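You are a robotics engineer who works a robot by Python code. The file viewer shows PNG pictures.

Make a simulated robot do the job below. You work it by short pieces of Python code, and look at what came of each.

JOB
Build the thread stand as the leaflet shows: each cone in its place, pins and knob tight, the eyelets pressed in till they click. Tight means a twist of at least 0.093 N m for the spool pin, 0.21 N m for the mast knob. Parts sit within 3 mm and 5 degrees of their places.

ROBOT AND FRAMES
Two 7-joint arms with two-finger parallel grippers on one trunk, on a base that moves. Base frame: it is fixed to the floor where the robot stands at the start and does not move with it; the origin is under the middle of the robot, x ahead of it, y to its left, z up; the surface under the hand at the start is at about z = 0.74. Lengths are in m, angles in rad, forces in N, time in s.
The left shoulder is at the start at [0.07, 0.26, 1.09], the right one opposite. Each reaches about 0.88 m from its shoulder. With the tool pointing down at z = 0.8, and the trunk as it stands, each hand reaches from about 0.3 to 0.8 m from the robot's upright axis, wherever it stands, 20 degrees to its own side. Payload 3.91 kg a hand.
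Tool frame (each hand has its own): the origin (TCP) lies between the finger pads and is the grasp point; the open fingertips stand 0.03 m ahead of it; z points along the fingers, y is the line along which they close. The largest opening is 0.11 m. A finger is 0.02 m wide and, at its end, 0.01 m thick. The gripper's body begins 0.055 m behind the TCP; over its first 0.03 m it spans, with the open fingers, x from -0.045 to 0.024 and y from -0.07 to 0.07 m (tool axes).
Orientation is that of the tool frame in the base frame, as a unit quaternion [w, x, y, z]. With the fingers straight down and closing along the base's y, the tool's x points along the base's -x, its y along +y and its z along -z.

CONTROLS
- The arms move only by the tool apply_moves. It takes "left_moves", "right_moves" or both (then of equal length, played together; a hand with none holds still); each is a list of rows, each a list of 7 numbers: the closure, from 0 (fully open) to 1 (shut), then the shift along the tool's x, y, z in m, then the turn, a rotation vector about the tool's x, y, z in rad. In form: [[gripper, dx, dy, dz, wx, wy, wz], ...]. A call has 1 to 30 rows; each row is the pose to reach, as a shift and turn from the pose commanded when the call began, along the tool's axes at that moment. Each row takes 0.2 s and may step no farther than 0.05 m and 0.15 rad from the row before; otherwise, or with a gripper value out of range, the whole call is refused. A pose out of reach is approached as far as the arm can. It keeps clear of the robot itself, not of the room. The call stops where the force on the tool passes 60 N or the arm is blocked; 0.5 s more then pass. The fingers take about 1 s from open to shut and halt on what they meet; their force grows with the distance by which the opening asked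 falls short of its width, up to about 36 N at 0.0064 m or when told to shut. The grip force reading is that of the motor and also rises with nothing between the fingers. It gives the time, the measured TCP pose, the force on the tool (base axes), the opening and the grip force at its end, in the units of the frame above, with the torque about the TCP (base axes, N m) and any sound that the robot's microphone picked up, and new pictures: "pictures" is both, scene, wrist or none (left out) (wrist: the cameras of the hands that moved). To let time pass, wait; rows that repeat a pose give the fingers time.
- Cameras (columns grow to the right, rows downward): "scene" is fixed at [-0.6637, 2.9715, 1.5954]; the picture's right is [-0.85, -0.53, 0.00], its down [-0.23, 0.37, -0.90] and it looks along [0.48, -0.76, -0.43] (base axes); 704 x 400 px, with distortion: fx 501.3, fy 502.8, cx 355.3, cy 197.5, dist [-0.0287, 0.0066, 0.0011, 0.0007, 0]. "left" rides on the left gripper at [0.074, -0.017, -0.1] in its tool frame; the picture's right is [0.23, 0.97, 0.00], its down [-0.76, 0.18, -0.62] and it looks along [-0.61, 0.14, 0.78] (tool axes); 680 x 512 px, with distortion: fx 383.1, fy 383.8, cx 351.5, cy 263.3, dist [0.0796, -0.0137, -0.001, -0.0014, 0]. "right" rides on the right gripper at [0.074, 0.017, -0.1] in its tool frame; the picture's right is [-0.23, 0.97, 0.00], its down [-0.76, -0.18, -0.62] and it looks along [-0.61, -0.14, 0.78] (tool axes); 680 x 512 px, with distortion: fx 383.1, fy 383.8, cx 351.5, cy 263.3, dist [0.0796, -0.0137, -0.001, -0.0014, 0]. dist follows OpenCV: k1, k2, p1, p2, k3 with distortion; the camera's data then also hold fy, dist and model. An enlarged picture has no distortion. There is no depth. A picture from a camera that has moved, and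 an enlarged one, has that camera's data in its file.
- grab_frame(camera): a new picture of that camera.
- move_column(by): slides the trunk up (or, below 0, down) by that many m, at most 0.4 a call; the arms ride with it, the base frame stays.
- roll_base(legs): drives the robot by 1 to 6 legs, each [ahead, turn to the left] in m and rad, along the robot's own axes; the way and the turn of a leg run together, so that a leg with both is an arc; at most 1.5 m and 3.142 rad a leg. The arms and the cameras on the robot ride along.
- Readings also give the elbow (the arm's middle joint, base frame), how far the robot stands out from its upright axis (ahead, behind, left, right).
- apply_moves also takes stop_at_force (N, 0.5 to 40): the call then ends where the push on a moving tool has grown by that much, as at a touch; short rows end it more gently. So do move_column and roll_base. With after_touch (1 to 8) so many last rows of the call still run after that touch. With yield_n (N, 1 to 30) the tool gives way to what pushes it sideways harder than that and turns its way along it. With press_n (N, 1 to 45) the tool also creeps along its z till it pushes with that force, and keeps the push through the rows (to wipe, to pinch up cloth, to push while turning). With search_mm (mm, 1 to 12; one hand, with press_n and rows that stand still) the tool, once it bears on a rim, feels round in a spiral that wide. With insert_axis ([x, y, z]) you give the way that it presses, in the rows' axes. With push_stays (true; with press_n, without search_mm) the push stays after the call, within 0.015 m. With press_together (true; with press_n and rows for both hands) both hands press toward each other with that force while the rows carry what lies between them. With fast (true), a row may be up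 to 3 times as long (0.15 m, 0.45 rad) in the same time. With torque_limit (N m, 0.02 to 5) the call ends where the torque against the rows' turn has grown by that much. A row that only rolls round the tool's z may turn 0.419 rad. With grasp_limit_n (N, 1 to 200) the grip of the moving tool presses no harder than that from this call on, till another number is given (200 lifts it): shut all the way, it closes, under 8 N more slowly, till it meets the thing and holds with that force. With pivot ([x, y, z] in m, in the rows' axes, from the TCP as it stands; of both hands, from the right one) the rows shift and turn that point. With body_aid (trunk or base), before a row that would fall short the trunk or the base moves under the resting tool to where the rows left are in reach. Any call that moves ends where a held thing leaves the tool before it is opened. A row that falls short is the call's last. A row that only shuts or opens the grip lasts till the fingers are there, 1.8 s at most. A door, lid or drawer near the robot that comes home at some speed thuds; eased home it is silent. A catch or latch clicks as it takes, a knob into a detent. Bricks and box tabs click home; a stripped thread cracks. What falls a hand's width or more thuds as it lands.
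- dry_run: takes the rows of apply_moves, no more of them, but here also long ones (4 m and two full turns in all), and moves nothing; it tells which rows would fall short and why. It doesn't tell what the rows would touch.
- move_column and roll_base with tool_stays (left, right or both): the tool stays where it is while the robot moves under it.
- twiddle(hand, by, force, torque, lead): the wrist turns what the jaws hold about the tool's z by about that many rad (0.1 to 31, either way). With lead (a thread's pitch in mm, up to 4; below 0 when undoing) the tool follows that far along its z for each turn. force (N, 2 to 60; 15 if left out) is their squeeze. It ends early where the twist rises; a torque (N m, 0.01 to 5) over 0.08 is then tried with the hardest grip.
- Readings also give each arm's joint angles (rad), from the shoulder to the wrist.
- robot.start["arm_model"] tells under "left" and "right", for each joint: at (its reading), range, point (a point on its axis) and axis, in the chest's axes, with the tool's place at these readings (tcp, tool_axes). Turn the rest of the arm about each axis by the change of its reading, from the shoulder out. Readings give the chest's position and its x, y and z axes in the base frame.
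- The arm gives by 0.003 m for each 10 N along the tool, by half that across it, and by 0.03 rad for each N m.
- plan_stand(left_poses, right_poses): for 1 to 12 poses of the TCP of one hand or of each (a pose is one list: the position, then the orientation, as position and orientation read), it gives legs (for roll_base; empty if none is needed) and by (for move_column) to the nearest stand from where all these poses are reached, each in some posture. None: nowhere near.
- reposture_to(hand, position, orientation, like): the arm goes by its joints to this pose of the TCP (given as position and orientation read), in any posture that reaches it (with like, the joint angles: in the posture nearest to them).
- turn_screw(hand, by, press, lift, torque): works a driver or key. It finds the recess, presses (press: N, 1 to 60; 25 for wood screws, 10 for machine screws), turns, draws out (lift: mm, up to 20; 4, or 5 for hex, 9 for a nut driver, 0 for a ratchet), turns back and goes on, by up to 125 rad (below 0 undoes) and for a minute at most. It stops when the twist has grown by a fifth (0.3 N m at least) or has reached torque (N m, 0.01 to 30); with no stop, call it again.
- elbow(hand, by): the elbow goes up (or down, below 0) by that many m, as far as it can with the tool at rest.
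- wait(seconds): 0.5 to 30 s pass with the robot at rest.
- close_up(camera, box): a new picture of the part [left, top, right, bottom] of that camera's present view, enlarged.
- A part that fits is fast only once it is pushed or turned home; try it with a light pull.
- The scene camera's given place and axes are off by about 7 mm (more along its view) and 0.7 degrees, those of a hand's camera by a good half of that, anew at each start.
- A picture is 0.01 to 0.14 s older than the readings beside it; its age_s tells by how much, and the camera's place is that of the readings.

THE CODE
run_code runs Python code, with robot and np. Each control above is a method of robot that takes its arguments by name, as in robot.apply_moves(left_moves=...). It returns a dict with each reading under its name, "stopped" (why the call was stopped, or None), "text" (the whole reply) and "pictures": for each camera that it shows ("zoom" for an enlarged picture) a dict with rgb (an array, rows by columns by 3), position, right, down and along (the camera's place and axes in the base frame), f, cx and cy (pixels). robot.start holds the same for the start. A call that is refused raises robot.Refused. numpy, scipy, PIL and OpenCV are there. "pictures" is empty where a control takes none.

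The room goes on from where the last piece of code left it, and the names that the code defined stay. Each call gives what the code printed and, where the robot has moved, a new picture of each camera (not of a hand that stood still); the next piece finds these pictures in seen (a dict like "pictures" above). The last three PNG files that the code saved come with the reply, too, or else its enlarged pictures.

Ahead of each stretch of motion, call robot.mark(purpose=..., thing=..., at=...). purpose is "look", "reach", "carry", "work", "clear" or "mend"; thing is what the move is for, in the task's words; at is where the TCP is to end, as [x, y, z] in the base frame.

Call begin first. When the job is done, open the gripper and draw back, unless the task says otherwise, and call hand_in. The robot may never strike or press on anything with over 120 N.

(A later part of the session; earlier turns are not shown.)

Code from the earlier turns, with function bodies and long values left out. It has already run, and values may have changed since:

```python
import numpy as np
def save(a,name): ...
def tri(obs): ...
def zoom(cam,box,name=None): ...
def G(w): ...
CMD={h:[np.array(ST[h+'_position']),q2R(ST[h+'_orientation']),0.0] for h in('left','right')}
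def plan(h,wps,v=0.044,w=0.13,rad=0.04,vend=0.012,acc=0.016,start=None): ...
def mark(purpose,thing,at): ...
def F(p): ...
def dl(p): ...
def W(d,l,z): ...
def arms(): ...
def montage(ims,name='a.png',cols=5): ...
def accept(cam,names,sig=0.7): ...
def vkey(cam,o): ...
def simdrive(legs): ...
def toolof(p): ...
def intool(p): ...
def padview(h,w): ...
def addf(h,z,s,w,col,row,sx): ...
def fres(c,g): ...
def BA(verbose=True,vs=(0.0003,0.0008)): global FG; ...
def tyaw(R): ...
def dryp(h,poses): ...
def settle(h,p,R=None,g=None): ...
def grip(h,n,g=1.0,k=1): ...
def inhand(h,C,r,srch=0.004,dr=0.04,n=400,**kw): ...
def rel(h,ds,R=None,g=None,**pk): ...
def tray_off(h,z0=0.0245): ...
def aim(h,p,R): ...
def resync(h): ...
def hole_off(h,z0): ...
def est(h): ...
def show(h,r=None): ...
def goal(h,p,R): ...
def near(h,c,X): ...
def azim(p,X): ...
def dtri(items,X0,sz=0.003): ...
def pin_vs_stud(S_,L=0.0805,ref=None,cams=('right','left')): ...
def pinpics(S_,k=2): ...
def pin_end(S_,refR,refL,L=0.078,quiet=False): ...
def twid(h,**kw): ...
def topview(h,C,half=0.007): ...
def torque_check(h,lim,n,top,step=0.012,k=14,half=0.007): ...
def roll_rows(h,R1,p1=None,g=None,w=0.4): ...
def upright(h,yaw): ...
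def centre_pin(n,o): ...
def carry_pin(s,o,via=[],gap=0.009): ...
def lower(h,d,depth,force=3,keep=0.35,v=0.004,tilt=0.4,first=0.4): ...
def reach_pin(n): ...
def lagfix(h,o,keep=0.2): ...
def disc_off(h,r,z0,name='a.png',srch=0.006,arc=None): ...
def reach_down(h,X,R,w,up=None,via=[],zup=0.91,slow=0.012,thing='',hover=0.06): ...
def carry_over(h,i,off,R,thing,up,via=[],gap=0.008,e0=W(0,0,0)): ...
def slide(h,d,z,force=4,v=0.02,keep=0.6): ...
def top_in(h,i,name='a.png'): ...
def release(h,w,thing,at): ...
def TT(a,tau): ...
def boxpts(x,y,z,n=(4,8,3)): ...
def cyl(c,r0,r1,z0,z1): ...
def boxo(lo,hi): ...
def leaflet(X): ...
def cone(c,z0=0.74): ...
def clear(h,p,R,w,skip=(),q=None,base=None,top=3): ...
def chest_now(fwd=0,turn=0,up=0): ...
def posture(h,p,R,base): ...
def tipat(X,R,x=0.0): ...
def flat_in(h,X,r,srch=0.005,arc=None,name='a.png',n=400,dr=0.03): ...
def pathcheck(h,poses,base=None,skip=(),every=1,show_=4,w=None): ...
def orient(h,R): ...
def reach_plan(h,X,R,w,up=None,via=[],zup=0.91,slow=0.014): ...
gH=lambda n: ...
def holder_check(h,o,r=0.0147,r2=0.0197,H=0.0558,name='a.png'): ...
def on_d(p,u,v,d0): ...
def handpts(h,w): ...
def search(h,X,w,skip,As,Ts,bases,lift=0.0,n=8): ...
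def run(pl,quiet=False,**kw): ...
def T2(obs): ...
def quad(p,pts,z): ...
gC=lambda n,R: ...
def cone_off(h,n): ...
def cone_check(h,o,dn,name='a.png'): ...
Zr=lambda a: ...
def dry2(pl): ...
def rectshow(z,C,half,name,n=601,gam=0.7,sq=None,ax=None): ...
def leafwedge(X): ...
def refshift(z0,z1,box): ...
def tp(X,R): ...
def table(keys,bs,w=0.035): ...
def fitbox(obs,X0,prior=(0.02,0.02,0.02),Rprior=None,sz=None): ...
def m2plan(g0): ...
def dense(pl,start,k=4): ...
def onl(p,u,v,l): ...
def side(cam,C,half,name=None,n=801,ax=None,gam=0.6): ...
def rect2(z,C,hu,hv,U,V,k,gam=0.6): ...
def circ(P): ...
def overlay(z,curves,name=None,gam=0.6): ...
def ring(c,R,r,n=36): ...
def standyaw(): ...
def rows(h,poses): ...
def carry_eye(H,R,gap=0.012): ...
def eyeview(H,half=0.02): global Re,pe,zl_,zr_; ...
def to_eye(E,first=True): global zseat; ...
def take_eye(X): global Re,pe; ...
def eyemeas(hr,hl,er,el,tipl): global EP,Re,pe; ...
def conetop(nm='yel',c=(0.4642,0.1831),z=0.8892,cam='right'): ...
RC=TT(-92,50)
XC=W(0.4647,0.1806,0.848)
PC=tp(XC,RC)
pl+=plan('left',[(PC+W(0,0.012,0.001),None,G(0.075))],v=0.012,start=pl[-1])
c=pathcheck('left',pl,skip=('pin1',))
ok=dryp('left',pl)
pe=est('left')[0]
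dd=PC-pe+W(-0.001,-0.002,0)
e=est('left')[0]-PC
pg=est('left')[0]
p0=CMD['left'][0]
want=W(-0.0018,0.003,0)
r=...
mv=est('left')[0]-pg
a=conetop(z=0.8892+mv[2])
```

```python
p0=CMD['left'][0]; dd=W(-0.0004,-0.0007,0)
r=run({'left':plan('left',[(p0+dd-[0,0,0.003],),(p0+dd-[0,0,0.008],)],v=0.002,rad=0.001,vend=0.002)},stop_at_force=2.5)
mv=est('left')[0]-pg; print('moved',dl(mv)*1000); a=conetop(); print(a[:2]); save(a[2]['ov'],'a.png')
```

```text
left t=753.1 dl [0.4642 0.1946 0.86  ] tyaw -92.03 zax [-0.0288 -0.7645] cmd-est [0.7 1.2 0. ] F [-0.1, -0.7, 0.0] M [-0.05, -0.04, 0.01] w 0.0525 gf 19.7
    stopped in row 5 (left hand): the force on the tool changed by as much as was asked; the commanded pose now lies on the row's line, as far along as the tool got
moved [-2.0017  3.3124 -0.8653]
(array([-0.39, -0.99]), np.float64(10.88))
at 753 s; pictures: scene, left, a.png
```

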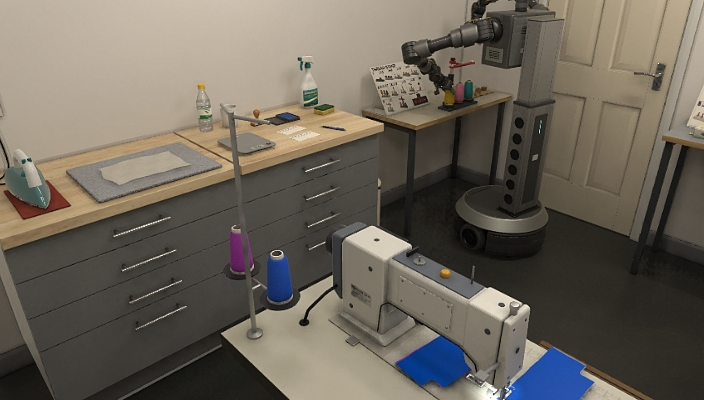

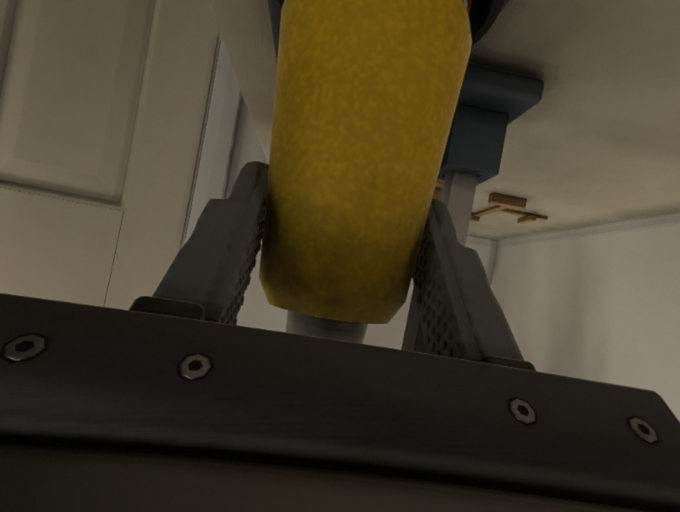

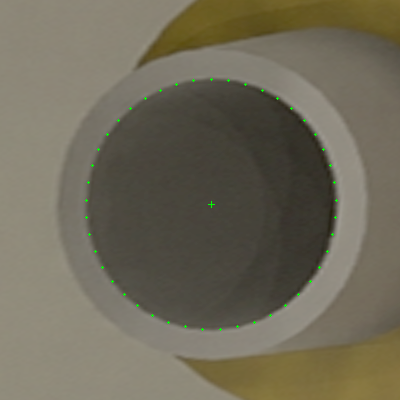

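```python
p0,R0_,g=CMD['left']; PF=W(0.495,0.38,1.02)
pl=plan('left',[(p0+W(0.002,0.075,0.015),None,G(0.085)),(PF,TT(-98,42),G(0.1))],rad=0.04,start=(p0,R0_,G(0.075)))
c=pathcheck('left',pl,skip=('pin1',)); ok=dryp('left',pl); assert ok and c>7
release('left',0.075,'yellow cone',PF)
r=run({'left':pl}); arms()
for nm,c in [('yel',(0.4642,0.1831)),('pink',(0.4637,0.0831)),('teal',(0.4632,-0.0169))]:
    a=conetop(nm,c); b=conetop(nm,c,cam='left'); X,e=tri([(F(f['p']),*f['uv']) for f in(a[2],b[2])]); print(nm,a[:2],b[:2],'tri',np.round((dl(X)[:2]-c)*1000,2),round(X[2],4))
zoom('scene',[425,50,490,118],'a.png'); zoom('right',[300,0,500,320],'b.png'); zoom('left',[250,0,470,340],'c.png');
```

```text
left min joint margin 0.44 [(11, 'yel1', 'finger', [0.47, 0.21, 0.86]), (62, 'bar', 'body', [0.47, 0.21, 0.86]), (73, 'eyeL', 'body', [0.47, 0.21, 0.86]), (80, 'pink2', 'finger', [0.47, 0.21, 0.86])]
left every row is in reach
left t=756.8 dl [0.4925 0.3782 1.0204] tyaw -97.78 zax [-0.0929 -0.672 ] cmd-est [ 2.5  1.8 -0.4] F [-0.2, 0.7, 0.2] M [-0.01, -0.02, -0.05] w 0.0999 gf 0.1
left q [1.63, 1.189, -1.799, 2.059, -0.801, 0.393, 0.995] elbow dl [0.3502 0.7287 1.2619] tcp dl [0.4926 0.3797 1.0196]
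right q [2.068, 0.497, -2.037, 1.602, -1.129, 0.614, 0.827] elbow dl [ 0.3266 -0.297   1.4144] tcp dl [ 0.5323 -0.1113  1.1254]
chest [0.0567, 0.1656, 1.2585] base [0.0579, 0.1636, -0.407] out [0.626, 0.284, 0.674, 0.496]
yel (array([-0.87, -1.03]), np.float64(10.84)) (array([-2.35, -1.61]), np.float64(10.9)) tri [-1.58 -1.02] 0.8893
pink (array([-0.38, -0.94]), np.float64(10.87)) (array([-1.89, -1.46]), np.float64(10.85)) tri [-1.12 -0.87] 0.8893
teal (array([0.72, 0.66]), np.float64(10.9)) (array([-0.81,  0.56]), np.float64(10.77)) tri [-0.06  0.79] 0.8891
at 757 s; pictures: scene, left, a.png, b.png, c.png
```

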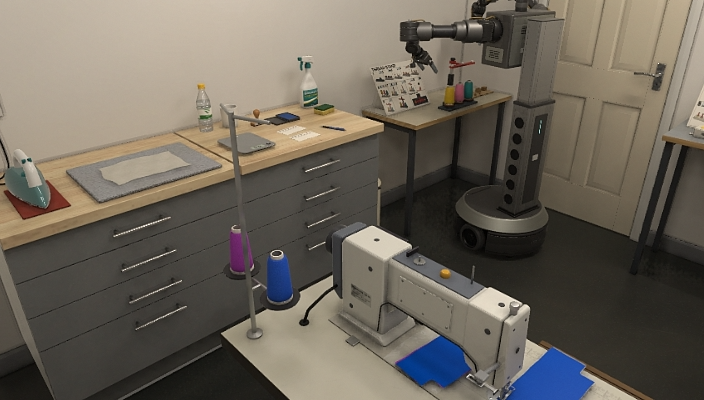

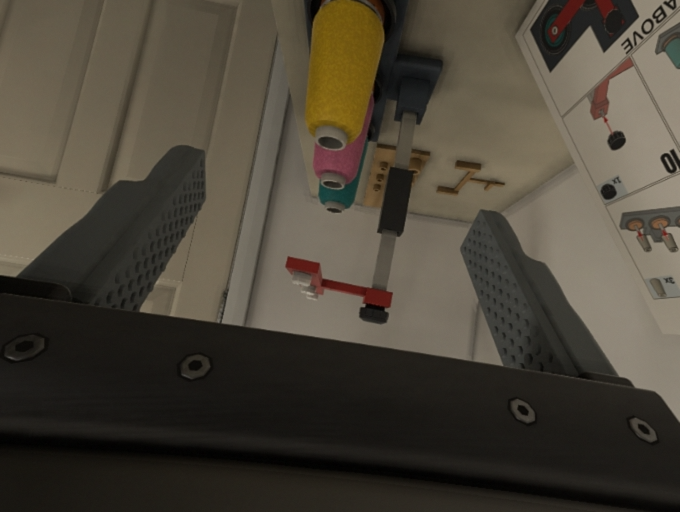

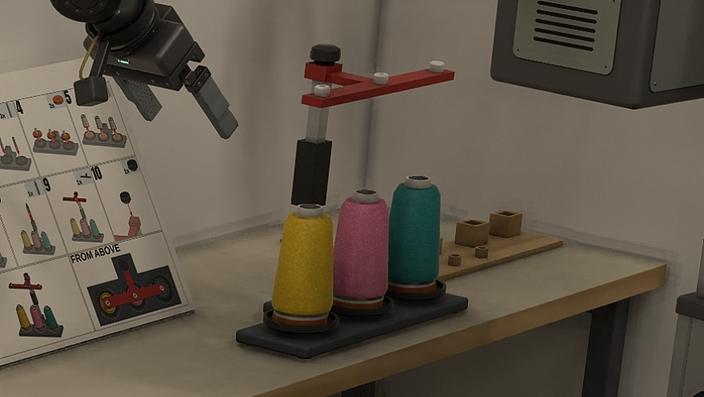

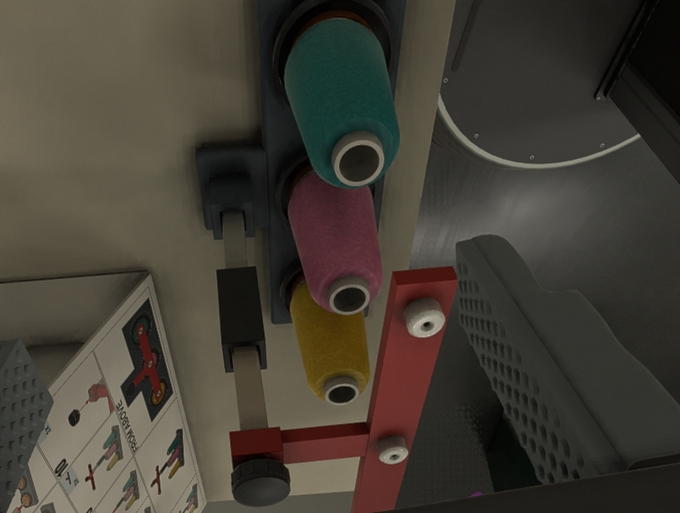

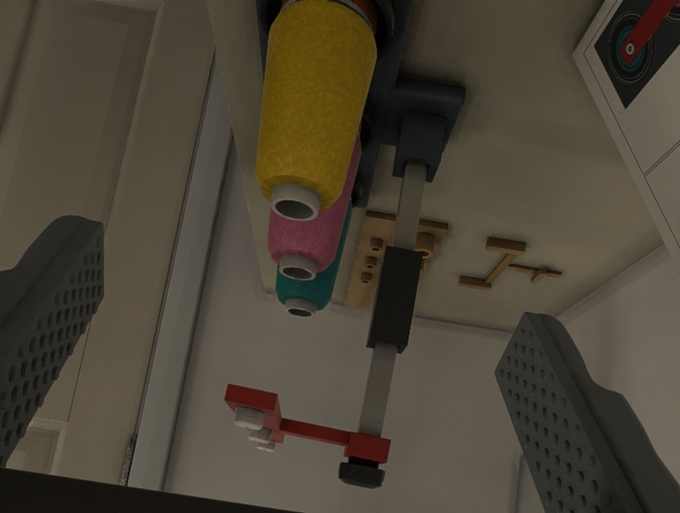

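Request:
hand_in()

```text
Handed in.
```

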